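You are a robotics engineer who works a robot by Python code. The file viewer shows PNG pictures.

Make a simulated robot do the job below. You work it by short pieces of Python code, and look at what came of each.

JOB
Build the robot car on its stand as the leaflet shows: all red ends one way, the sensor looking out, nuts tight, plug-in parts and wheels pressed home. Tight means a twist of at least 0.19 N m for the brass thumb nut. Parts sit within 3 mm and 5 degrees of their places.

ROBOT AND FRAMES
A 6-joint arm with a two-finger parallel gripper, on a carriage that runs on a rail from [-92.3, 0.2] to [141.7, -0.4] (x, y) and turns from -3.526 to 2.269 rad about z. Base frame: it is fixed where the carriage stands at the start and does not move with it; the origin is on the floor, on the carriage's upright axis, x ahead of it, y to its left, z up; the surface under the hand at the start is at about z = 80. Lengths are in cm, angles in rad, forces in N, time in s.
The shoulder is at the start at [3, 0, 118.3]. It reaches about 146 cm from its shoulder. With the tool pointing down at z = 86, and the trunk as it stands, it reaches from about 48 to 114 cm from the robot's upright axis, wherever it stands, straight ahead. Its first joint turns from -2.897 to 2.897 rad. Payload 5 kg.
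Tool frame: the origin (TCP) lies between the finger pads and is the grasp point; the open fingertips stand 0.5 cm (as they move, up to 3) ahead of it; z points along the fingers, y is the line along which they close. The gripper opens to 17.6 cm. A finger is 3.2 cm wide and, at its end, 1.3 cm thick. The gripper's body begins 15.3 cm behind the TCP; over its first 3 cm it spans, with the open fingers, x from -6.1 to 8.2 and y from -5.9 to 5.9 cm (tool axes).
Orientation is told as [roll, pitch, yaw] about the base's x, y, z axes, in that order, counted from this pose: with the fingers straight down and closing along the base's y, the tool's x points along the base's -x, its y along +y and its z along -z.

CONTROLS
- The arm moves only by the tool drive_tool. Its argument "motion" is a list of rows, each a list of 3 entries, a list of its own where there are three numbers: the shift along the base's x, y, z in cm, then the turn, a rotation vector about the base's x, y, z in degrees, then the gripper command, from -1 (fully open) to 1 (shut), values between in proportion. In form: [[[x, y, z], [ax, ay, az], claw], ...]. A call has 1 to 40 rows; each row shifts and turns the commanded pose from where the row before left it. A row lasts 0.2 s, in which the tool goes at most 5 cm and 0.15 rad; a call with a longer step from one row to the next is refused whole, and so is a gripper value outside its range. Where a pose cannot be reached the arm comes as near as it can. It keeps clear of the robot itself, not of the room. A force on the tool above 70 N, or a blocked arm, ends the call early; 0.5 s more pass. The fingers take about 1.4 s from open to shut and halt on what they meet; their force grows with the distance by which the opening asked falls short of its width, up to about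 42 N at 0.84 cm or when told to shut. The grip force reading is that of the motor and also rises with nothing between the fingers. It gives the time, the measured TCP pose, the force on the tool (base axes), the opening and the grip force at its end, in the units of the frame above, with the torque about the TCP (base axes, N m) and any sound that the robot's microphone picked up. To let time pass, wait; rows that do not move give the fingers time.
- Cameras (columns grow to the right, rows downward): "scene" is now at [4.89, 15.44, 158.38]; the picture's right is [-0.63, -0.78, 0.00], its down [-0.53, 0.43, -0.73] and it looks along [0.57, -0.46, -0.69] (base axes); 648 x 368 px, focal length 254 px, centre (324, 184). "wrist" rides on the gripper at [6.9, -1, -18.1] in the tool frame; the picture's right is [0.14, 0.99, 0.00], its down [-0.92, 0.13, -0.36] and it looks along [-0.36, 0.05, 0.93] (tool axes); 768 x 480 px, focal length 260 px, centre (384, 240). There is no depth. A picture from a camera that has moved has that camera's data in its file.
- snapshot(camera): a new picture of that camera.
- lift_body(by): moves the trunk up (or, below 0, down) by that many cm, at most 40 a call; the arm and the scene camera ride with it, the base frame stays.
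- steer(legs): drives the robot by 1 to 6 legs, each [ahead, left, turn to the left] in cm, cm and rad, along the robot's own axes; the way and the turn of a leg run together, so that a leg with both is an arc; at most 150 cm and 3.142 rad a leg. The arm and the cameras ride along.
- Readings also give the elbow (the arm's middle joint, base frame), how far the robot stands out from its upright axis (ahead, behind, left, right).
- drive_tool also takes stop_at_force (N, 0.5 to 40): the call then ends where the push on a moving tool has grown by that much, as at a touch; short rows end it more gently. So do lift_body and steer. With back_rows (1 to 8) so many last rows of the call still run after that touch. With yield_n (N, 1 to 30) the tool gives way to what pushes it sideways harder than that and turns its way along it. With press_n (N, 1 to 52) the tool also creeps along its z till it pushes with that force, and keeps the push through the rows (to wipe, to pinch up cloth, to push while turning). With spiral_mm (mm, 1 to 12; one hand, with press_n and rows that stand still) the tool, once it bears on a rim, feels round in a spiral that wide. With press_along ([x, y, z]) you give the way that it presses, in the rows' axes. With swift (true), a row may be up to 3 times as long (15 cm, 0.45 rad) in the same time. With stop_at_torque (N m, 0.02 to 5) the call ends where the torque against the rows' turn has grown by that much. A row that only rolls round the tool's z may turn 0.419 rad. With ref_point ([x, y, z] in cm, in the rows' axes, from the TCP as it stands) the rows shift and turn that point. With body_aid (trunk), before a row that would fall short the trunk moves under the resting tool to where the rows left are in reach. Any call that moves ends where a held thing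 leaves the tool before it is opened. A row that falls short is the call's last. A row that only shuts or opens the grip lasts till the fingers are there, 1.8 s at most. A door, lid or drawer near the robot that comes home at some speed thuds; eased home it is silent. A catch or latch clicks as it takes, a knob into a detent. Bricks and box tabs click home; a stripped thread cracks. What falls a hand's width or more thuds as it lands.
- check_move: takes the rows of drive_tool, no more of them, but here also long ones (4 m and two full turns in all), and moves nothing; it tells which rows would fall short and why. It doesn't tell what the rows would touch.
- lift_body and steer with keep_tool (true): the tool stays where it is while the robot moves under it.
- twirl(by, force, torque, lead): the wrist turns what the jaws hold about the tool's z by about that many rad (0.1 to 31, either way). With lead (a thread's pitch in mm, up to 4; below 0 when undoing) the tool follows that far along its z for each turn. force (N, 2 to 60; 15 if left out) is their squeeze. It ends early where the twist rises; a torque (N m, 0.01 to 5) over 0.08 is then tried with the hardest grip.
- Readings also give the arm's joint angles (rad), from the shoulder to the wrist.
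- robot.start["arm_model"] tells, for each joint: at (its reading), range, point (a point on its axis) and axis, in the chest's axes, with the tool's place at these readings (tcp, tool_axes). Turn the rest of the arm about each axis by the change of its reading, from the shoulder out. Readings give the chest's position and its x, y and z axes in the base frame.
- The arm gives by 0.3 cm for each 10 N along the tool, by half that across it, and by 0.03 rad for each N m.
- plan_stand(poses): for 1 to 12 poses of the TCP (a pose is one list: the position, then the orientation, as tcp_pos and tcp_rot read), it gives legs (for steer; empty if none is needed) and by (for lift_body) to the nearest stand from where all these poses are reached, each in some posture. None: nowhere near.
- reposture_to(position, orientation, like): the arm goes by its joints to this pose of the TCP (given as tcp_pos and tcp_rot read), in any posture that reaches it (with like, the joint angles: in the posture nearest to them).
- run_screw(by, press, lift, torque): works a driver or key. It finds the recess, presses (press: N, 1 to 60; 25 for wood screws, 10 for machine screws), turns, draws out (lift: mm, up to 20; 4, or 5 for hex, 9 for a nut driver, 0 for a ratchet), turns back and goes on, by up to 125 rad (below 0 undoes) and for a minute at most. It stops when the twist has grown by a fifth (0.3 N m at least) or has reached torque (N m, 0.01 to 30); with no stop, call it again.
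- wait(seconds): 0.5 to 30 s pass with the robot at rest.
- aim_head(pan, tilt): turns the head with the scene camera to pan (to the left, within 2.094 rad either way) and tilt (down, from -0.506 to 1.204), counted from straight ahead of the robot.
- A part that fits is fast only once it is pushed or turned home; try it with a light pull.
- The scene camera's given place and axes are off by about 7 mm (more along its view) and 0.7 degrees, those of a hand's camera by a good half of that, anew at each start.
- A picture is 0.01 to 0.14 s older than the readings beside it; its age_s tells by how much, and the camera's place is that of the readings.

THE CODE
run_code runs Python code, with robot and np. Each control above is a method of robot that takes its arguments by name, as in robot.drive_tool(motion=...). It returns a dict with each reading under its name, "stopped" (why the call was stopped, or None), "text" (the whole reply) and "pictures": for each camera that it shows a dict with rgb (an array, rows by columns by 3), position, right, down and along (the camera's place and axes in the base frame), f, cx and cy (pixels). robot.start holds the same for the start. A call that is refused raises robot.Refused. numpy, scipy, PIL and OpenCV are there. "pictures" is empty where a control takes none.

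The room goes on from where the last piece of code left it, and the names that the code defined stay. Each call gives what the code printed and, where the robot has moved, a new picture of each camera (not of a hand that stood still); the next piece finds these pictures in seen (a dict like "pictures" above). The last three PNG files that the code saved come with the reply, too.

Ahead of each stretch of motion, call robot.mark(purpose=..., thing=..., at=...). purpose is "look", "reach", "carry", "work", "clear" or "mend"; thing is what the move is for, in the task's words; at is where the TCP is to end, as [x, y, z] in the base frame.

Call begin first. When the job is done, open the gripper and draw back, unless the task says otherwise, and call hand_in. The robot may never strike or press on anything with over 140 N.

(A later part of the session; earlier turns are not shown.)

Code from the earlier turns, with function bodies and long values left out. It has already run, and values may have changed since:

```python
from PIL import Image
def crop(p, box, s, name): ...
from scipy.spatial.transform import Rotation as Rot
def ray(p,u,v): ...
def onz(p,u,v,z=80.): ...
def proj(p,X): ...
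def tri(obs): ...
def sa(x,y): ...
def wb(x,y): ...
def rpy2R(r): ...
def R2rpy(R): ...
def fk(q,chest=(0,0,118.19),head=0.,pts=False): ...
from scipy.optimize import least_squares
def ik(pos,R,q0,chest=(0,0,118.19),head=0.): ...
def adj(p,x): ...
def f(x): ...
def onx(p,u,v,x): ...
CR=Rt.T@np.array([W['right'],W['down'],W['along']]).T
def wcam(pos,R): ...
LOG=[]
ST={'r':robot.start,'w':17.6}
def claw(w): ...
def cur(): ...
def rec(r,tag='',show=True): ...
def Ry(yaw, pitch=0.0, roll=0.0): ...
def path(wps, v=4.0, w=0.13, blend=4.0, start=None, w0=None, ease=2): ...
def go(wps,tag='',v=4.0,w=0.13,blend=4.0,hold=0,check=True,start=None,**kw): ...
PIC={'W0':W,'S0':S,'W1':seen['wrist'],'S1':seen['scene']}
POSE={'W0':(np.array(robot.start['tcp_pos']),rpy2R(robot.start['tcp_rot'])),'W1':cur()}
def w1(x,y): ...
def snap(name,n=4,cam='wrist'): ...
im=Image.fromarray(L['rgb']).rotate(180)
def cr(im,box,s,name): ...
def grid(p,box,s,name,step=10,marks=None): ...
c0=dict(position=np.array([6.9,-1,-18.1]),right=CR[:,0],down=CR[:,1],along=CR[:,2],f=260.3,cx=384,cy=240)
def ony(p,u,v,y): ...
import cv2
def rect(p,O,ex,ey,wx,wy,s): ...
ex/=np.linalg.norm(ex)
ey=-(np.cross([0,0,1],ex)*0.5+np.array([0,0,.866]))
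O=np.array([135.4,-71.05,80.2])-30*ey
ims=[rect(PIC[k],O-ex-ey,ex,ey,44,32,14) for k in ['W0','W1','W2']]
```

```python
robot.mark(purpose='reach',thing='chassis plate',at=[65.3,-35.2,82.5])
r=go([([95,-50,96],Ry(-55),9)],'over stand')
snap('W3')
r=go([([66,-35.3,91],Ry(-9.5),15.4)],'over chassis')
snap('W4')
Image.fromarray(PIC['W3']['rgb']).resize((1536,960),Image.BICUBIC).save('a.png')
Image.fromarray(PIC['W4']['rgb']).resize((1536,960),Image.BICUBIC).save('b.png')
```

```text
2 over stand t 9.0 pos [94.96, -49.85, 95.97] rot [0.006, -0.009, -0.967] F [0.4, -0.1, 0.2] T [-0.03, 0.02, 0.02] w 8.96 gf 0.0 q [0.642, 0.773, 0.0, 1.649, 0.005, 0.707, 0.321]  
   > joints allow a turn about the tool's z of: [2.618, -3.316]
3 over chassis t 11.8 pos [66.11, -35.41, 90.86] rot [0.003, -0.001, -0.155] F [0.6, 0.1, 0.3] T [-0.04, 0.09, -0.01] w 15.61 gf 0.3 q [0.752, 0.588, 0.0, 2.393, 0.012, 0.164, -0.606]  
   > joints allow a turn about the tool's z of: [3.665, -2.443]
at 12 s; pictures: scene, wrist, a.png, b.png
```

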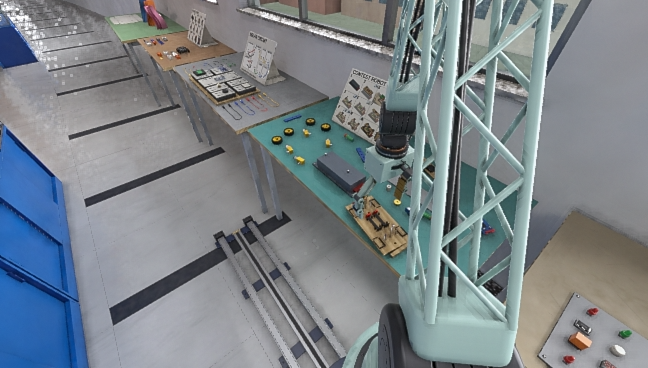

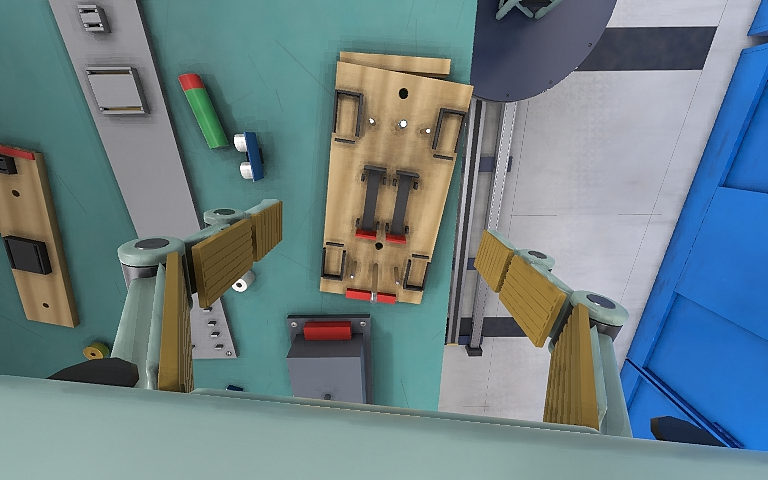

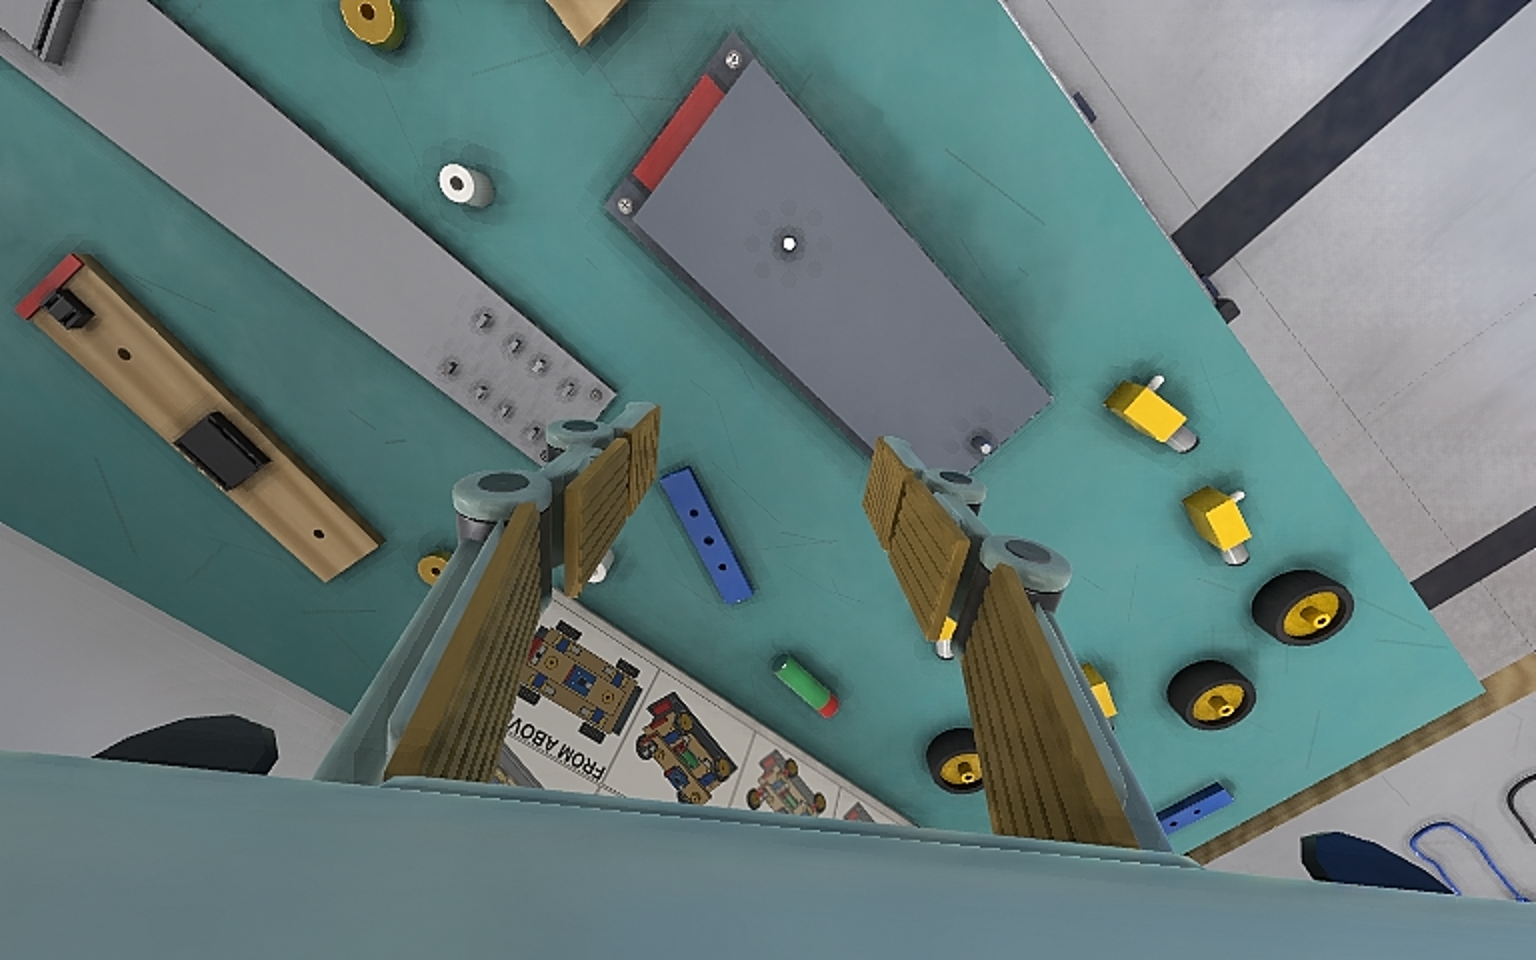

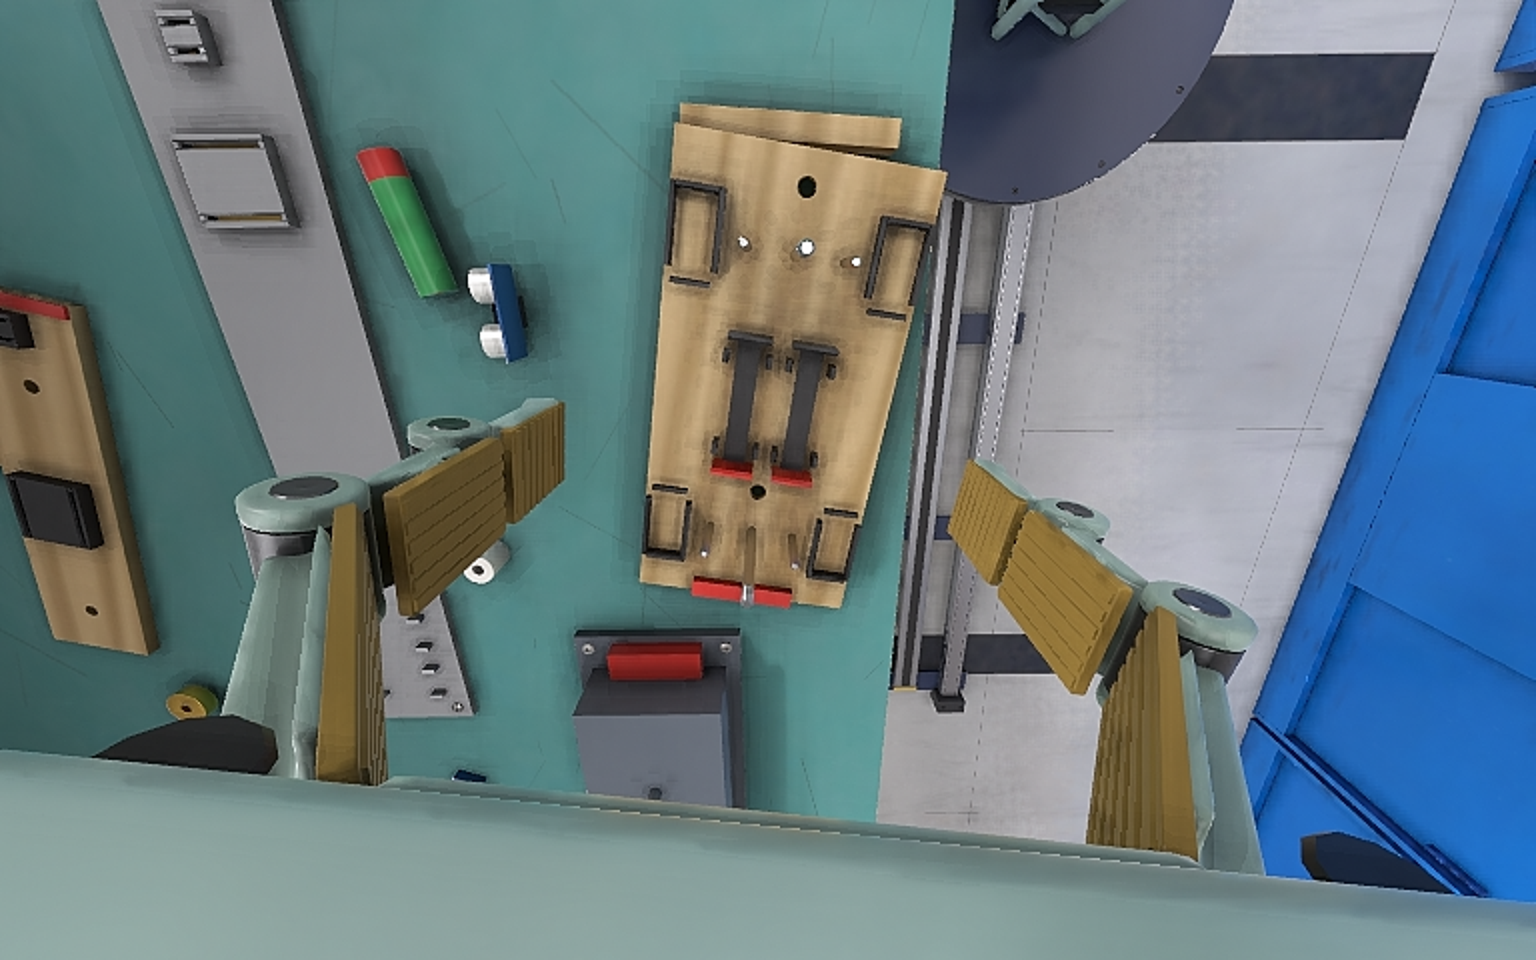

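```python
from scipy import ndimage as ndi
from PIL import ImageDraw
def gray(p): return np.asarray(p['rgb'],float)@[0.3,0.55,0.15]
def blob(p,u,v,r,sign=-1,ch=None):
    # centre of a dark (sign -1) or bright blob of radius about r px; pixel centres at +0.5
    I=gray(p) if ch is None else np.asarray(p['rgb'],float)@ch
    k=6;Rr=r*1.7+1
    for it in range(4):
        g=np.arange(-int(Rr*k),int(Rr*k)+1)/k;gx,gy=np.meshgrid(g,g)
        J=sign*ndi.map_coordinates(I,[v+gy-0.5,u+gx-0.5],order=1,mode='nearest');d=np.hypot(gx,gy)
        bg=np.median(J[(d>Rr-0.8)&(d<=Rr)]);pk=np.percentile(J[d<r+0.5],92)
        m=(J>bg+0.45*(pk-bg))&(d<=Rr)
        lab,nl=ndi.label(m)
        if nl==0: return u,v
        best=max(range(1,nl+1),key=lambda i:((lab==i)&(d<r+1)).sum());m=ndi.binary_fill_holes(lab==best)
        u+=gx[m].mean();v+=gy[m].mean()
    return u,v
def corner(p,u,v,r=3):
    c=np.array([[[u-0.5,v-0.5]]],np.float32)
    cv2.cornerSubPix(gray(p).astype(np.float32),c,(r,r),(-1,-1),(3,30,0.01))
    return float(c[0,0,0])+0.5,float(c[0,0,1])+0.5
OBS={}  # (landmark,picture)->(u,v)
def montage(items,name,h=9,s=6,cols=14):
    T=[]
    for lab,p,u,v in items:
        box=(int(u)-h,int(v)-h,int(u)+h,int(v)+h);im=grid(p,box,s,None,0,[(u,v)]);ImageDraw.Draw(im).text((1,1),lab,fill=(255,255,0));T.append(im)
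    w=2*h*s;M=Image.new('RGB',(w*min(cols,len(T)),w*((len(T)-1)//cols+1)))
    for i,t in enumerate(T): M.paste(t,(i%cols*w,i//cols*w))
    M.save(name)
def add(l,k,u,v,kind,rad=0.3,X=None):
    p=PIC[k]
    if kind in 'db':
        dist=(np.array(X)-p['position'])@p['along'] if X is not None else 40
        u,v=blob(p,u,v,rad*260/dist,-1 if kind=='d' else 1)
    elif kind=='c': u,v=corner(p,u,v)
    OBS[l,k]=(u,v); return (l+' '+k,p,u,v)
h2=lambda x,y:(x/2,y/2)
D={'nut1':('d',.3,{'W0':wb(733,556),'W1':w1(725,38),'W3':h2(367,12)}),
'nut2':('d',.3,{'W0':wb(298,780),'W1':w1(186,372),'W2':(132.5,76),'W3':h2(435,571),'W4':h2(185,705)}),
'sp1':('d',.33,{'W0':wb(661,671),'W1':w1(633,201),'W3':h2(456,183),'W4':h2(478,570)}),
'sp2':('d',.33,{'W0':wb(419,906),'W1':w1(332,546)}),
'b1m':('d',.33,{'W0':wb(515,960),'W1':w1(447,635),'W3':h2(708,541)}),
'b1a':('d',.3,{'W0':wb(530,937),'W1':w1(465,603),'W3':h2(694,513)}),
'b1b':('d',.3,{'W0':wb(500,982),'W1':w1(429,666),'W3':h2(722,567)}),
'dkF':('d',.35,{'W0':wb(291,429),'W3':h2(124,354),'W4':h2(31,386)}),
'dkR':('d',.35,{'W1':w1(117,200),'W2':(92.5,101.5),'W3':h2(318,534),'W4':h2(91,610)}),
'chF':('d',.45,{'W0':wb(941,635),'W1':w1(980,150),'W4':h2(757,492)}),
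'chR':('d',.45,{'W0':wb(1057,375),'W4':h2(806,186)}),
'ss1':('b',.4,{'W0':wb(725,774),'W1':w1(705,367),'W3':h2(625,205),'W4':h2(587,649)}),
'ss2':('b',.4,{'W0':wb(861,792),'W1':w1(866,394),'W3':h2(732,60),'W4':h2(725,647)}),
'pinF':('b',.25,{'W1':w1(772,541),'W3':h2(789,243)}),
'pinR':('b',.25,{'W1':w1(716,796),'W3':h2(985,448)}),
'chc1':('c',0,{'W0':wb(808,708),'W1':w1(809,261),'W3':h2(583,45),'W4':h2(640,582)}),
'chc2':('c',0,{'W0':wb(985,761),'W1':w1(1024,340),'W4':h2(841,607)}),
'chc3':('c',0,{'W0':wb(1171,381),'W4':h2(947,172)}),
'bat1':('c',0,{'W0':wb(970,291),'W4':h2(681,103)}),
'stc':('c',0,{'W0':wb(584,832),'W1':w1(532,456),'W4':h2(474,714)}),
'lfc':('c',0,{'W0':wb(362,866),'W1':w1(267,504),'W2':(171.5,32)}),
'lfd':('c',0,{'W1':w1(289,1052),'W2':(594,28)}),
}
it=[]
for l,(kind,rad,o) in D.items():
    X,_=tri([(PIC[k],*uv) for k,uv in o.items()])
    for k,uv in o.items(): it.append(add(l,k,*uv,kind,rad,X))
    print(l,*tri([(PIC[k],*OBS[l,k]) for k in o]))
montage(it,'a.png')
RD={'W0':robot.start,'W1':LOG[0]['r'],'W2':LOG[1]['r'],'W3':LOG[2]['r'],'W4':LOG[3]['r']}
for k,r in RD.items():
    ca=np.array(r['chest axes']);p,R=fk(r['joint angles'],r['chest position'],np.arctan2(ca[0,1],ca[0,0]))
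    pc=PIC[k];A=np.array([pc['right'],pc['down'],pc['along']]).T
    Rc_=A@CR.T;pc_=pc['position']-Rc_@np.array([6.9,-1,-18.1])
    print(k,'fk',p,R2rpy(R),'cam',pc_,R2rpy(Rc_),'read',r['tcp_pos'],r['tcp_rot'])
```

```text
nut1 [ 67.612 -49.301  81.259] [[0.6, 0.1], [-0.5, -0.2], [0.1, 0.5]]
nut2 [ 86.306 -75.89   81.09 ] [[0.6, -0.4], [-0.2, -0.0], [0.1, 0.1], [0.4, 0.3], [-0.8, 0.3]]
sp1 [ 75.12  -52.677  82.075] [[0.7, -0.2], [-0.4, -0.1], [0.5, 0.4], [-0.6, 0.2]]
sp2 [ 94.573 -67.529  82.069] [[0.4, -0.1], [-0.5, -0.1]]
b1m [ 99.393 -60.761  80.675] [[0.4, -0.0], [-0.4, -0.1], [0.0, 0.1]]
b1a [ 97.187 -59.741  80.746] [[0.5, -0.0], [-0.5, -0.2], [0.1, 0.1]]
b1b [101.577 -61.766  80.637] [[0.4, -0.1], [-0.4, -0.1], [0.1, 0.1]]
dkF [ 64.043 -75.426  80.583] [[0.6, -0.2], [0.7, 0.5], [-1.3, -0.0]]
dkR [ 78.501 -79.25   80.525] [[0.0, 0.0], [-0.3, -0.1], [0.5, 0.0], [-0.5, -0.1]]
chF [ 70.524 -35.944  81.737] [[0.6, 0.1], [-0.5, 0.2], [-0.3, -0.2]]
chR [ 55.341 -33.22   81.238] [[0.0, -0.1], [-0.0, 0.2]]
ss1 [ 82.012 -47.585  80.776] [[0.6, -0.1], [-0.4, -0.1], [0.7, 0.0], [-0.7, 0.1]]
ss2 [ 82.077 -38.345  80.753] [[0.6, -0.2], [-0.4, -0.1], [0.4, 0.3], [-0.3, 0.3]]
pinF [ 90.164 -42.999  86.396] [[-0.0, 0.0], [0.0, -0.0]]
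pinR [105.317 -43.125  86.631] [[-0.0, -0.0], [0.1, 0.0]]
chc1 [ 76.289 -43.279  81.796] [[0.5, -0.3], [-0.1, 0.4], [-0.1, 0.4], [-0.5, 0.1]]
chc2 [ 78.474 -31.035  81.693] [[0.7, -0.0], [-0.7, 0.2], [-0.4, 0.0]]
chc3 [ 54.645 -26.327  80.059] [[-0.1, 0.2], [0.1, -0.3]]
bat1 [ 51.864 -38.947  81.026] [[0.0, -0.1], [0.0, 0.2]]
stc [ 88.031 -56.832  80.029] [[0.8, 1.3], [-0.9, -0.6], [-0.1, -1.5]]
lfc [ 92.975 -71.945  80.426] [[0.7, -0.3], [-0.5, 0.3], [-0.0, 0.8]]
lfd [135.627 -71.193  79.594] [[0.2, -0.0], [-0.2, 0.4]]
W0 fk [ 66.935 -51.205 110.129] [0. 0. 0.] cam [ 66.992 -51.29  110.17 ] [-0.     0.001 -0.   ] read [66.99, -51.18, 110.27] [0.0, 0.001, 0.0]
W1 fk [ 92.112 -51.225 110.147] [-0.     0.002  0.002] cam [ 92.137 -51.185 110.133] [0.    0.002 0.002] read [92.33, -51.3, 110.23] [0.0, 0.002, 0.002]
W2 fk [114.083 -76.207 101.651] [ 0.117 -0.66  -1.735] cam [114.189 -76.315 101.624] [ 0.12  -0.657 -1.735] read [114.12, -76.28, 101.77] [0.116, -0.66, -1.736]
W3 fk [ 95.193 -49.724  96.006] [ 0.007 -0.011 -0.965] cam [ 95.097 -49.841  95.91 ] [ 0.009 -0.007 -0.965] read [94.96, -49.85, 95.97] [0.006, -0.009, -0.967]
W4 fk [ 66.083 -35.143  90.891] [ 0.004  0.002 -0.156] cam [ 66.169 -35.213  90.836] [ 0.005  0.001 -0.157] read [66.11, -35.41, 90.86] [0.003, -0.001, -0.155]
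at 12 s; pictures: a.png
```

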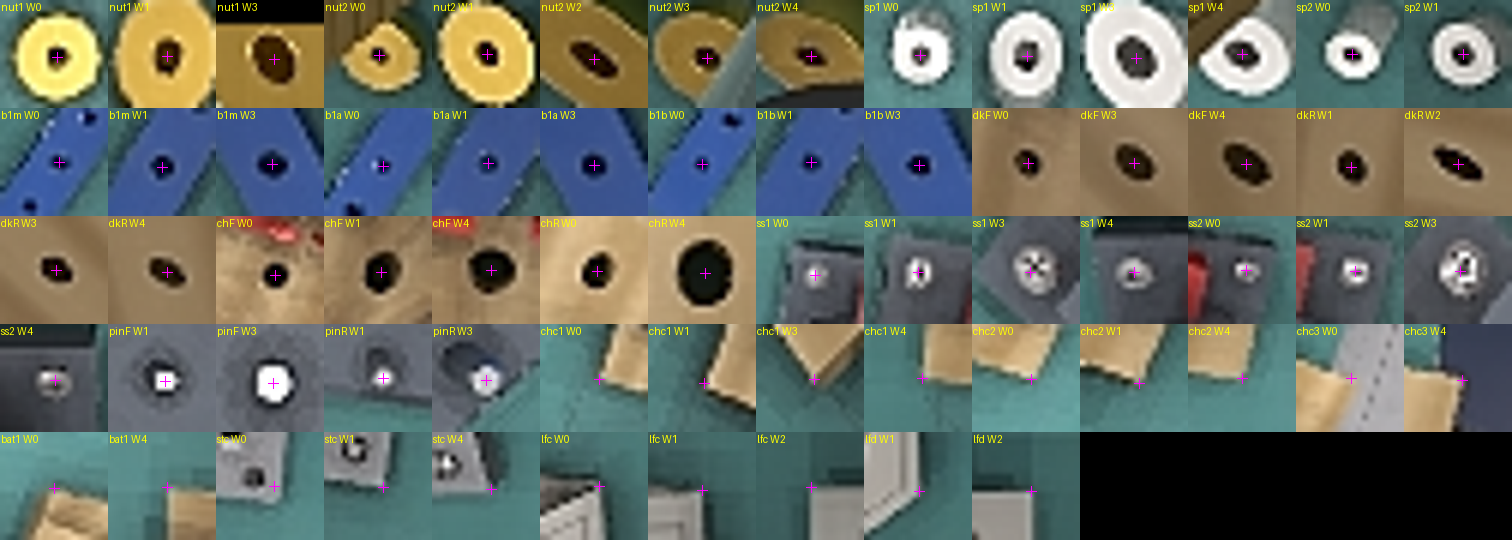

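```python
a=grid(PIC['W3'],(300,195,345,265),12,None);b=grid(PIC['W3'],(420,210,465,280),12,None)
c=grid(PIC['W4'],(245,192,290,262),12,None);d=grid(PIC['W4'],(468,224,513,294),12,None)
def hs(ims,name):
    M=Image.new('RGB',(sum(i.width for i in ims),max(i.height for i in ims)));x=0
    for i in ims: M.paste(i,(x,0));x+=i.width
    M.save(name)
hs([a,b],'a.png');hs([c,d],'b.png')
grid(PIC['W4'],(310,45,480,310),6,'c.png')
```

```text
at 12 s; pictures: a.png, b.png, c.png
```

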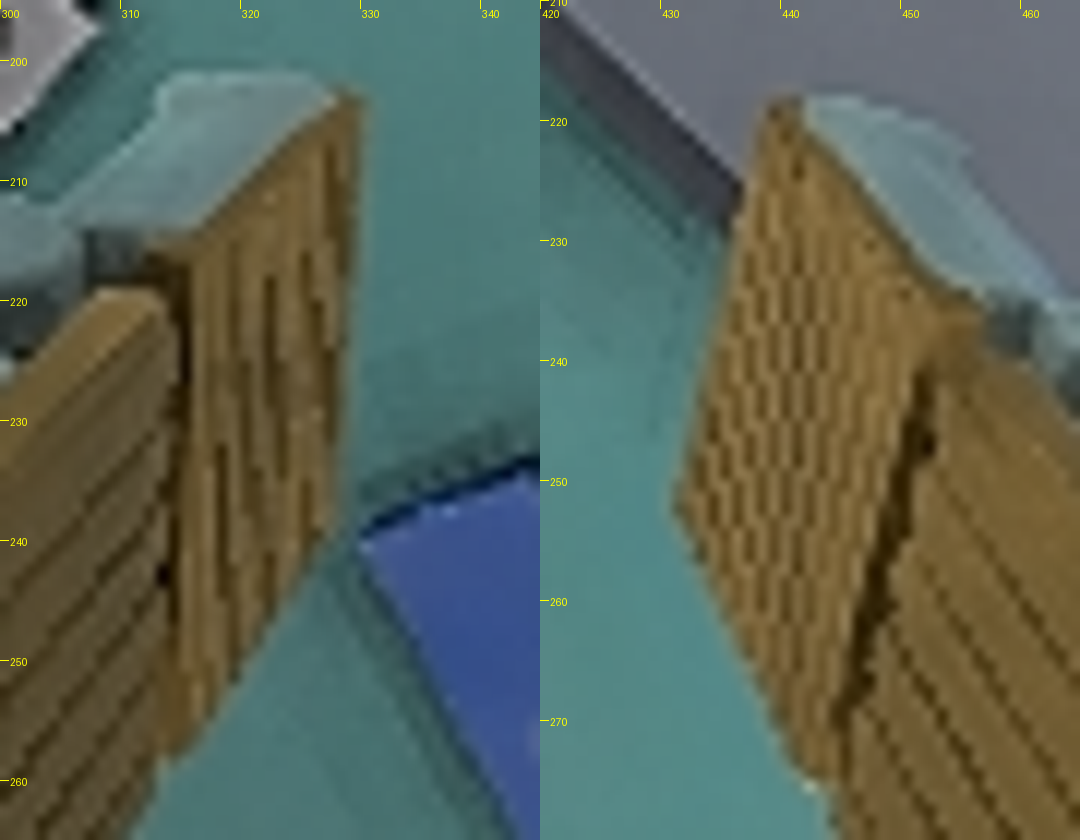

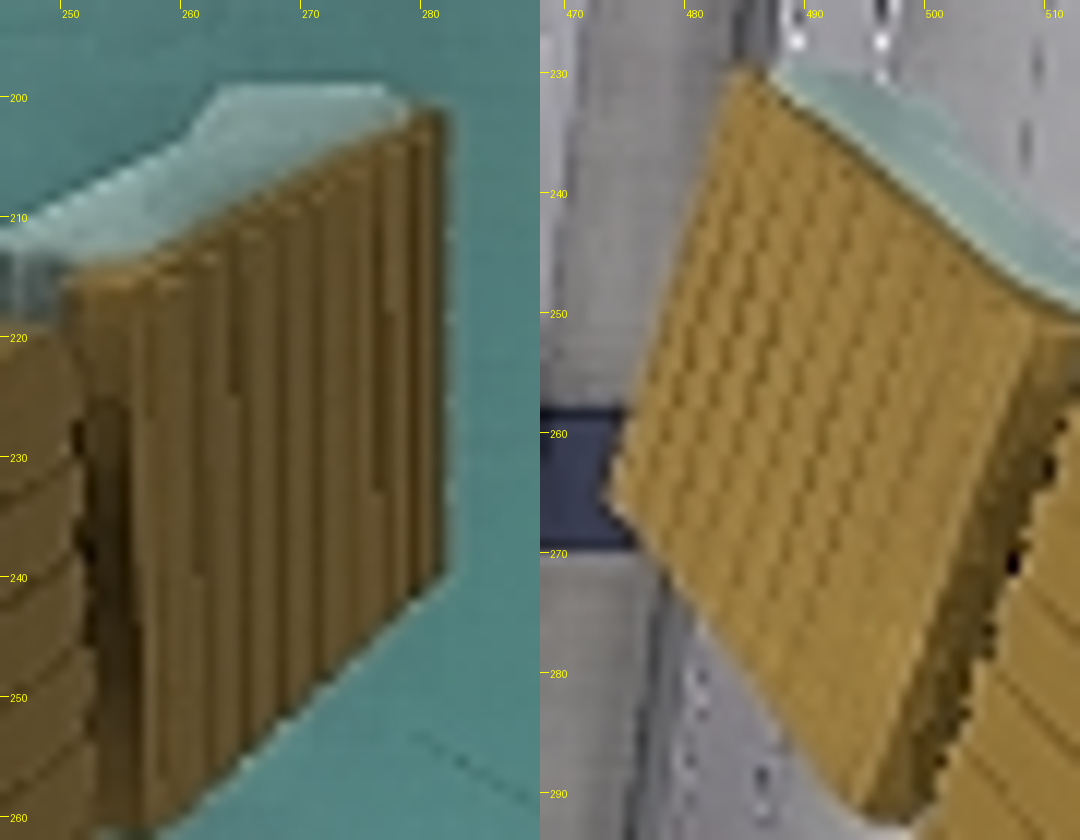

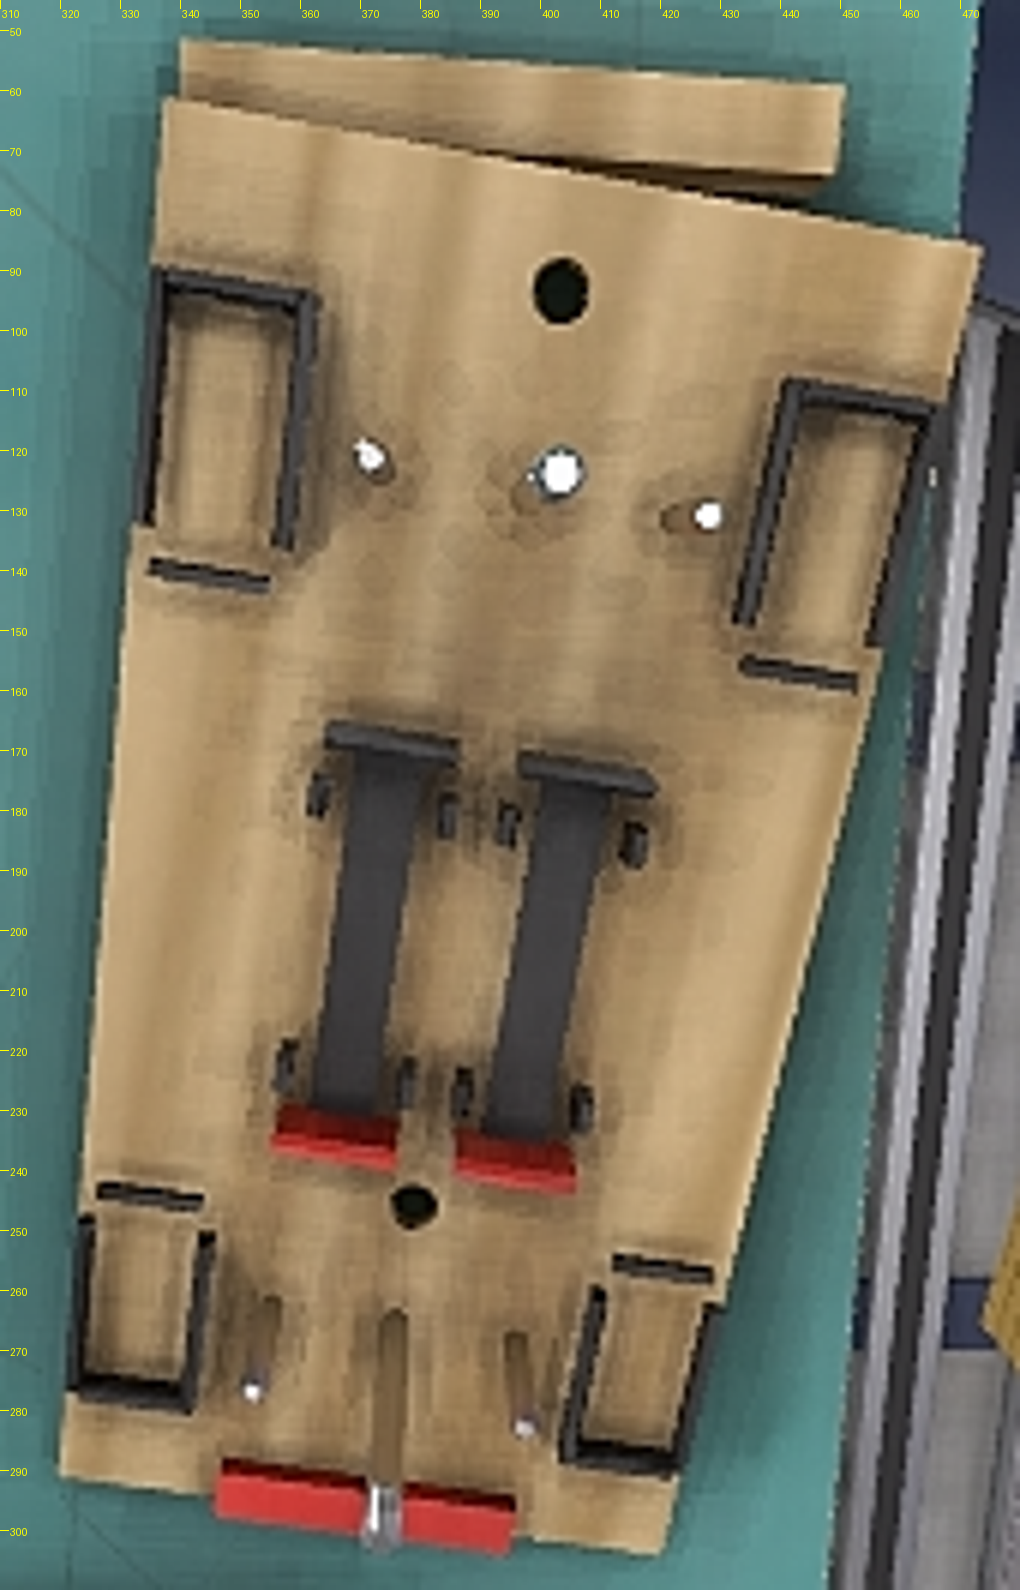

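```python
for key in [('chc3','W0'),('chc3','W4'),('stc','W0'),('stc','W1'),('stc','W4'),('bat1','W0'),('bat1','W4')]: OBS.pop(key,None)
FING=[(17.6,[(264.7,201.3),(265.6,242.0),(500.3,235.2),(488.2,271.8)]),(8.96,[(330.3,202.5),(327.7,239.0),(438.9,217.9),(430.9,253.0)]),(15.6,[(282.4,200.8),(282.4,240.0),(484.0,229.3),(473.3,265.5)]),(0.,[(385.3,211.2)])]
CAL=dict(x=np.zeros(19))
def rv(v): return Rot.from_rotvec(v).as_matrix()
CPn=np.array([6.9,-1,-18.1])
def axes(p): return np.array([p['right'],p['down'],p['along']]).T
def toolpose(p,x=None,d=None):
    x=CAL['x'] if x is None else x
    R=rv(x[0:3]).T@axes(p)@(rv(x[3:6])@CR).T
    pos=p['position']-R@(CPn+x[6:9])
    if d is not None: R=rv(d[3:])@R;pos=pos+d[:3]
    return pos,R
def camat(pos,R,x=None):
    x=CAL['x'] if x is None else x
    A=R@rv(x[9:12])@CR
    return dict(position=np.array(pos)+R@(CPn+x[12:15]),right=A[:,0],down=A[:,1],along=A[:,2],f=260.3+x[15],cx=384,cy=240)
def fkr(r):
    ca=np.array(r['chest axes']);return fk(r['joint angles'],r['chest position'],np.arctan2(ca[0,1],ca[0,0]))
LM={};DP={};FZ={}
def BA(sp=0.02,sr=0.0004,verbose=True,useW=1.0):
    ls=sorted({l for l,k in OBS if sum(1 for a,b in OBS if a==l)>1});ks=sorted({k for l,k in OBS if l in ls})
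    allk=[k for k in RD if k in PIC]
    X0=np.array([tri([(PIC[k],*OBS[l,k]) for k in ks if (l,k) in OBS])[0] for l in ls])
    byk={k:([i for i,l in enumerate(ls) if (l,k) in OBS],np.array([OBS[l,k] for l in ls if (l,k) in OBS])) for k in ks}
    rd={k:(np.array(RD[k]['tcp_pos']),rpy2R(RD[k]['tcp_rot']),*fkr(RD[k])) for k in allk}
    nf=len(FING)
    def un(z): return z[:19],z[19:19+2*nf].reshape(-1,2),z[19+2*nf:19+2*nf+6*len(ks)].reshape(-1,6),z[19+2*nf+6*len(ks):].reshape(-1,3)
    def f(z,parts=False):
        x,fz,dp,X=un(z);img=[];oth=[]
        for k,d in zip(ks,dp):
            c=camat(*toolpose(PIC[k],x,d),x);ii,uv=byk[k];img.append((proj(c,X[ii])-uv).ravel()/0.25)
            oth+= [d[:3]/sp,d[3:]/sr]
        for k in allk:
            pos,R=toolpose(PIC[k],x);a,Ra,b,Rb=rd[k]
            oth+=[(pos-a)/0.1,Rot.from_matrix(R@Ra.T).as_rotvec()/0.0012,Rot.from_matrix(R@Rb.T).as_rotvec()/0.0015]
        c=camat(np.zeros(3),np.eye(3),x);fi=[]
        for (w,uv),(zt,dw) in zip(FING,fz):
            h=(w+dw)/2+x[17];hx=1.6+x[16]
            if w==0: h=0
            P=np.array([[hx,-h,zt],[-hx,-h,zt],[hx,h,zt],[-hx,h,zt]])[:len(uv)]
            fi.append((proj(c,P)-uv).ravel()/0.35);oth.append([dw/0.05])
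        oth+=[[(fz[0,0]-0.5)/0.05,x[16]/0.05,x[17]/0.03,x[18],x[15]/0.2],x[0:3]/(0.007*useW),x[3:6]/0.007,x[6:9]/0.05,x[9:12]/0.007,x[12:15]/0.35]
        if parts: return img,fi,oth
        return np.concatenate(img+fi+[np.ravel(o) for o in oth])
    z0=np.r_[CAL['x'],np.array([[2,0]]*nf).ravel(),np.zeros(6*len(ks)),X0.ravel()]
    s=least_squares(f,z0,loss='soft_l1',f_scale=2,x_scale='jac')
    x,fz,dp,X=un(s.x);CAL['x']=x
    for l,p in zip(ls,X): LM[l]=p
    for k,d in zip(ks,dp): DP[k]=d
    img,fi,oth=f(s.x,True)
    sd=np.sqrt(np.diag(np.linalg.inv(s.jac.T@s.jac)))
    if verbose:
        print('cost',s.cost,'img rms',np.sqrt(np.mean(np.concatenate(img)**2))*.25,'finger',np.round(np.concatenate(fi)*.35,1))
        print('Rw',np.degrees(x[:3]),'Rg',np.degrees(x[3:6]),'pg',x[6:9],'\nRt',np.degrees(x[9:12]),np.degrees(sd[9:12]),'pt',x[12:15],sd[12:15],x[15:18]);print('tips',[(w,round(z,2),round(d,2)) for (w,_),(z,d) in zip(FING,fz)])
        print({k:(np.round(d[:3],2).tolist(),np.round(np.degrees(d[3:]),2).tolist()) for k,d in zip(ks,dp)})
def C(k):
    p=PIC[k] if isinstance(k,str) else k
    return dict(camat(*toolpose(p,None,DP.get(k) if isinstance(k,str) else None)),rgb=p['rgb'])
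BA(useW=0.001);BA()
for l in LM: print(l,LM[l])
```

```text
cost 51.83619999545541 img rms 0.12465065230216422 finger [-0.   0.2  0.   0.2  0.1 -0.8  0.  -0.3  0.   0.2  0.1  0.   0.   0.1 -0.  -0.2  0.1  0.2 -0.   0.2  0.1 -0.1 -0.2 -0.1 -0.1  0. ]
Rw [-0. -0.  0.] Rg [-0.089  0.074 -0.018] pg [-0.004  0.064  0.055] 
Rt [-0.064 -0.073 -0.275] [0.08  0.07  0.053] pt [0.194 0.12  0.012] [0.039 0.036 0.069] [0.049 0.005 0.032]
tips [(17.6, np.float64(0.48), np.float64(0.0)), (8.96, np.float64(2.76), np.float64(0.01)), (15.6, np.float64(1.28), np.float64(0.03)), (0.0, np.float64(2.51), np.float64(-0.0))]
{'W0': ([-0.01, 0.03, -0.01], [0.03, 0.01, -0.0]), 'W1': ([0.04, 0.0, 0.01], [-0.0, -0.01, 0.0]), 'W2': ([-0.01, 0.01, -0.0], [0.0, -0.0, -0.01]), 'W3': ([0.01, 0.01, -0.01], [0.01, -0.01, 0.01]), 'W4': ([-0.02, -0.1, 0.01], [-0.02, 0.0, -0.01])}
cost 48.536088603171926 img rms 0.12669328026338056 finger [-0.   0.3  0.   0.3  0.1 -0.8  0.1 -0.3  0.   0.2  0.1  0.   0.   0.1  0.  -0.2  0.1  0.2 -0.   0.2  0.1 -0.1 -0.1 -0.1 -0.1  0. ]
Rw [-0.021 -0.049  0.113] Rg [-0.073  0.113  0.081] pg [-0.016  0.057  0.054] 
Rt [-0.029 -0.077 -0.248] [0.085 0.076 0.056] pt [0.203 0.136 0.001] [0.041 0.038 0.07 ] [0.04  0.007 0.037]
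tips [(17.6, np.float64(0.48), np.float64(0.0)), (8.96, np.float64(2.76), np.float64(0.01)), (15.6, np.float64(1.28), np.float64(0.03)), (0.0, np.float64(2.51), np.float64(-0.0))]
{'W0': ([-0.01, 0.04, -0.01], [0.03, 0.01, 0.0]), 'W1': ([0.03, -0.0, 0.01], [-0.01, -0.01, 0.0]), 'W2': ([-0.0, 0.0, -0.01], [0.0, -0.01, -0.01]), 'W3': ([0.0, 0.01, -0.01], [0.01, -0.01, 0.01]), 'W4': ([-0.02, -0.09, 0.02], [-0.03, 0.0, -0.01])}
b1a [ 97.18  -59.571  80.814]
b1b [101.577 -61.579  80.72 ]
b1m [ 99.395 -60.586  80.742]
chF [ 70.382 -35.879  81.814]
chR [ 55.203 -33.259  81.62 ]
chc1 [ 76.207 -43.183  81.819]
chc2 [ 78.302 -30.939  81.791]
dkF [ 64.05  -75.347  80.691]
dkR [ 78.551 -79.172  80.687]
lfc [ 92.99  -71.805  80.49 ]
lfd [134.718 -70.564  80.702]
nut1 [ 67.51  -49.23   81.213]
nut2 [ 86.33  -75.778  81.216]
pinF [ 90.111 -42.82   85.998]
pinR [105.398 -42.903  86.4  ]
sp1 [ 75.054 -52.596  82.134]
sp2 [ 94.567 -67.361  82.152]
ss1 [ 81.94  -47.485  80.848]
ss2 [ 81.972 -38.238  80.793]
at 12 s; pictures: none, as the robot has not moved
```

```python
BA(sp=0.06,sr=0.001)
tz=least_squares(lambda a:[a[0]+np.sqrt(a[1]**2-(w/2-a[2])**2)-z for w,z in [(17.6,.5),(15.6,1.28),(8.96,2.76),(0,2.51)]],[-5,8,2.7]);print(tz.x,tz.fun)
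def tipz(w): a=tz.x;return a[0]+np.sqrt(a[1]**2-(w/2-a[2])**2)
print([(w,round(tipz(w),2)) for w in (0,1,2,3,4,5,6,8,10,12.4,14,15.4)])
for l in ['chF','chR','chc1','chc2','pinF','pinR','ss1','ss2']: print(l,LM[l])
c4=C('W4')
g4=lambda x,y:(310+x/6,45+y/6)
zc=81.8
cs=np.array([onz(c4,*g4(*a),zc) for a in [(163,98),(983,246),(662,1556),(59,1475)]]);print(cs)
hF=onz(c4,*OBS['chF','W4'],zc);hR=onz(c4,*OBS['chR','W4'],zc);print(hF,hR,np.linalg.norm(hF-hR))
cc=cs.mean(0);e=(hF-hR)/np.linalg.norm(hF-hR);yawc=np.degrees(np.arctan2(e[1],e[0]));print(cc,yawc,(hF-cc)@e,(hR-cc)@e,(cs-cc)@np.array([e,np.cross([0,0,1],e)]).T)
print(toolpose(PIC['W4'],None,DP['W4'])[0],R2rpy(toolpose(PIC['W4'],None,DP['W4'])[1]))
c3=C('W3');grid(c3,(295,10,535,245),5,'a.png')
```

```text
cost 33.83112952573275 img rms 0.10936304450465141 finger [-0.   0.2  0.   0.2  0.1 -0.7  0.  -0.1  0.   0.1  0.1 -0.   0.   0.1 -0.  -0.1  0.1  0.1 -0.   0.1  0.   0.  -0.2  0.  -0.1  0. ]
Rw [-0.015 -0.085  0.078] Rg [-0.062  0.135  0.053] pg [-0.011  0.041  0.05 ] 
Rt [ 0.056 -0.026 -0.281] [0.104 0.107 0.065] pt [0.172 0.166 0.04 ] [0.047 0.046 0.081] [-0.014  0.004  0.027]
tips [(17.6, np.float64(0.49), np.float64(-0.01)), (8.96, np.float64(2.77), np.float64(0.02)), (15.6, np.float64(1.29), np.float64(0.03)), (0.0, np.float64(2.53), np.float64(0.0))]
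{'W0': ([-0.0, 0.05, -0.0], [0.04, 0.01, -0.02]), 'W1': ([0.05, 0.01, 0.03], [-0.0, -0.01, -0.0]), 'W2': ([0.0, 0.01, -0.04], [0.01, -0.03, -0.03]), 'W3': ([-0.01, 0.02, -0.02], [-0.0, -0.02, 0.01]), 'W4': ([-0.04, -0.13, 0.03], [-0.05, 0.01, 0.0])}
[-5.945  8.874  2.684] [-0.015  0.026 -0.015  0.004]
[(0, np.float64(2.51)), (1, np.float64(2.66)), (2, np.float64(2.77)), (3, np.float64(2.85)), (4, np.float64(2.9)), (5, np.float64(2.93)), (6, np.float64(2.92)), (8, np.float64(2.83)), (10, np.float64(2.62)), (12.4, np.float64(2.2)), (14, np.float64(1.81)), (15.4, np.float64(1.38))]
chF [ 70.359 -35.901  81.781]
chR [ 55.19  -33.309  81.671]
chc1 [ 76.187 -43.199  81.79 ]
chc2 [ 78.277 -30.954  81.732]
pinF [ 90.102 -42.824  85.987]
pinR [105.404 -42.889  86.308]
ss1 [ 81.925 -47.497  80.811]
ss2 [ 81.947 -38.249  80.747]
[[ 52.625 -39.219  81.8  ]
 [ 54.694 -26.929  81.8  ]
 [ 78.268 -30.919  81.8  ]
 [ 76.149 -43.191  81.8  ]]
[ 70.357 -35.897  81.8  ] [ 55.212 -33.319  81.8  ] 15.362913072878884
[ 65.434 -35.064  81.8  ] -9.658968771254786 4.992858119875207 -10.370054953003677 [[-11.93   -6.245]
 [-11.953   6.218]
 [ 11.956   6.24 ]
 [ 11.927  -6.214]]
[ 66.121 -35.405  90.919] [ 0.003 -0.    -0.158]
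at 12 s; pictures: a.png
```

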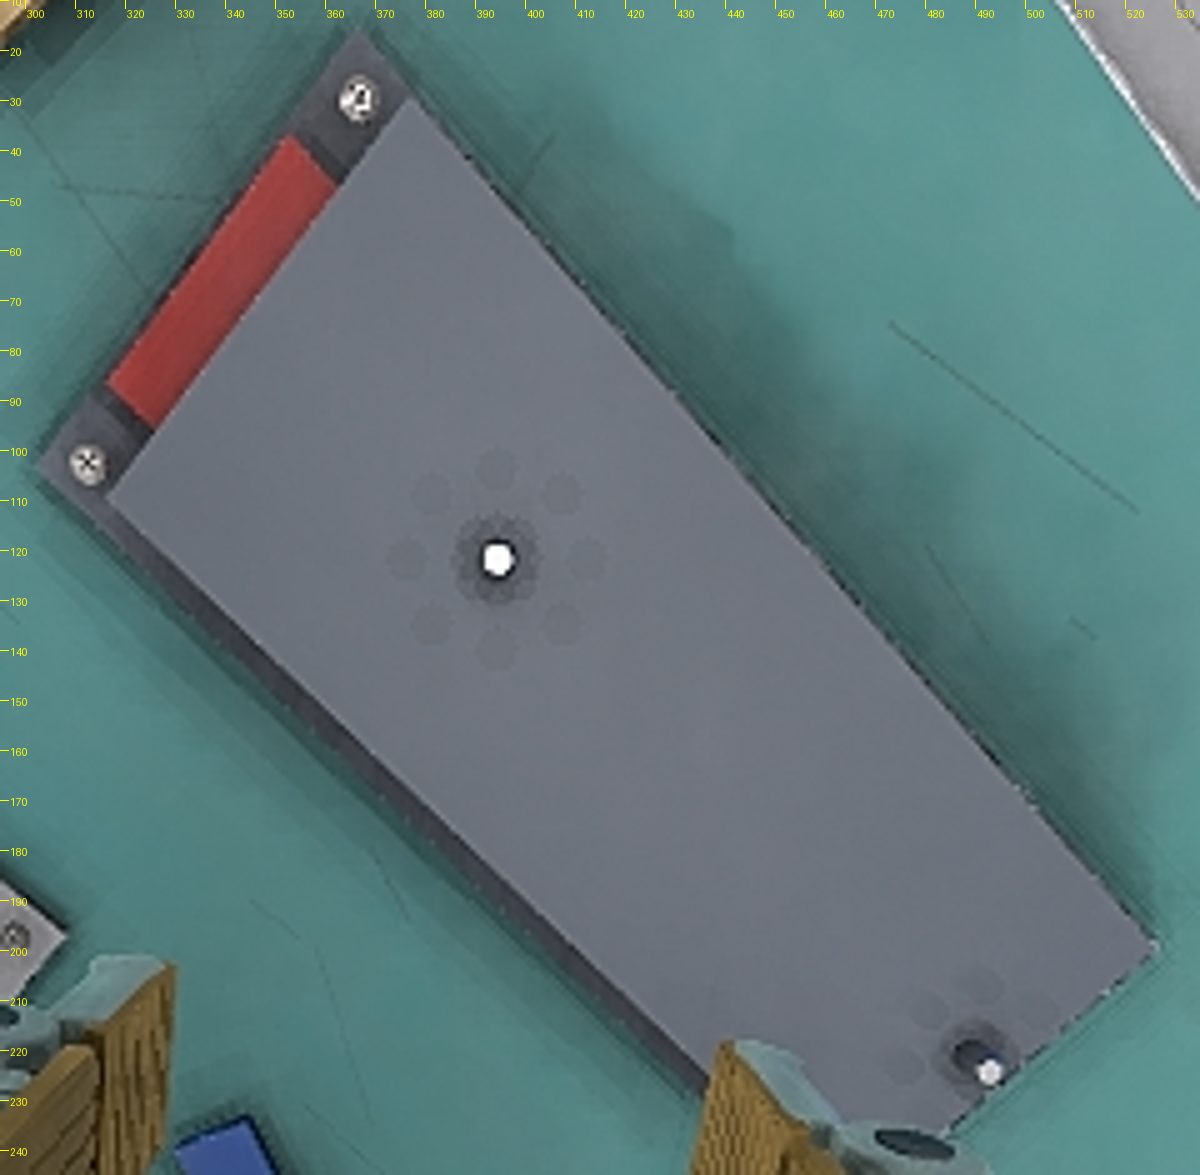

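```python
def snap(name,n=3,cam='wrist'):
    ims=[]
    for i in range(n):
        r=robot.snapshot(camera=cam);p=r['pictures'][cam];ims.append(np.asarray(p['rgb'],float))
    p=dict(p);p['rgb']=np.clip(np.mean(ims,0)+0.5,0,255).astype(np.uint8)
    PIC[name]=p
    if cam=='wrist': RD[name]=ST['r']
    return p
def TP(k): return toolpose(PIC[k],None,DP.get(k))
def shut(tag='shut',c=1.0):
    r=robot.drive_tool(motion=[[[0,0,0],[0,0,0],c]]);ST['w']=(1-c)*8.8;return rec(r,tag)
robot.mark(purpose='reach',thing='chassis plate',at=[65.43,-35.06,82.7])
r=go([([65.43,-35.06,87],Ry(-9.66),15),([65.43,-35.06,82.7],None,14.2)],'down',v=3,start=TP('W4'))
snap('W5');print(TP('W5')[0],R2rpy(TP('W5')[1]))
```

```text
4 down t 13.4 pos [65.47, -35.15, 82.72] rot [0.001, 0.0, -0.171] F [0.0, 0.7, -0.2] T [0.06, -0.08, 0.03] w 14.17 gf 0.0 q [0.756, 0.742, 0.0, 2.412, -0.073, -0.012, -0.506]  
   > joints allow a turn about the tool's z of: [5.934, -3.316]
[ 65.441 -34.984  82.711] [ 0.001  0.001 -0.175]
at 13 s; pictures: scene, wrist
```

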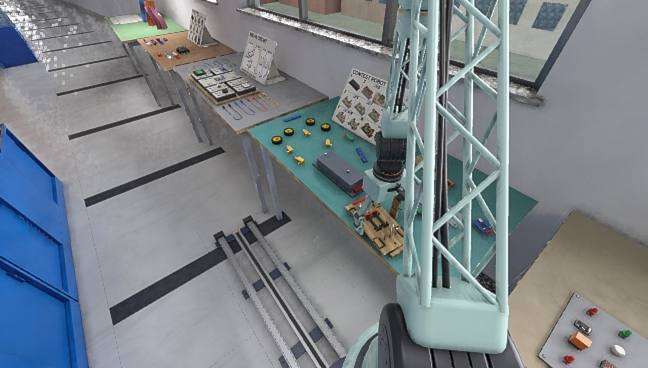

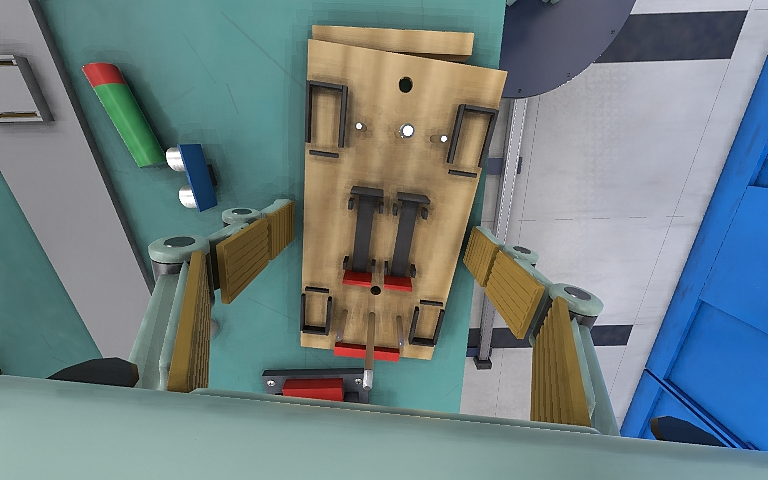

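```python
it=[]
def track(k,ls,kinds=None):
    c=C(k);it=[]
    for l in ls:
        kind,rad=(D[l][0],D[l][1])
        u,v=proj(c,LM[l]);it.append(add(l,k,u,v,kind,rad,LM[l]))
    return it
it=track('W5',['chF','chR','chc1','chc2','ss1'])
r=shut()
snap('W6')
montage(it,'a.png')
print(TP('W6')[0],R2rpy(TP('W6')[1]))
grid(PIC['W6'],(270,20,520,390),4,'b.png')
```

```text
5 shut t 14.4 pos [65.46, -35.1, 82.76] rot [0.001, 0.0, -0.173] F [1.3, 0.1, 1.6] T [0.09, -0.02, -0.01] w 12.49 gf 41.2 q [0.756, 0.742, 0.0, 2.414, -0.082, -0.012, -0.496]  
   > mean force: [0.39, -0.36, 0.86]
   > joints allow a turn about the tool's z of: [5.061, -4.363]
[ 65.478 -35.071  82.927] [ 0.001  0.    -0.178]
at 14 s; pictures: scene, wrist, a.png, b.png
```

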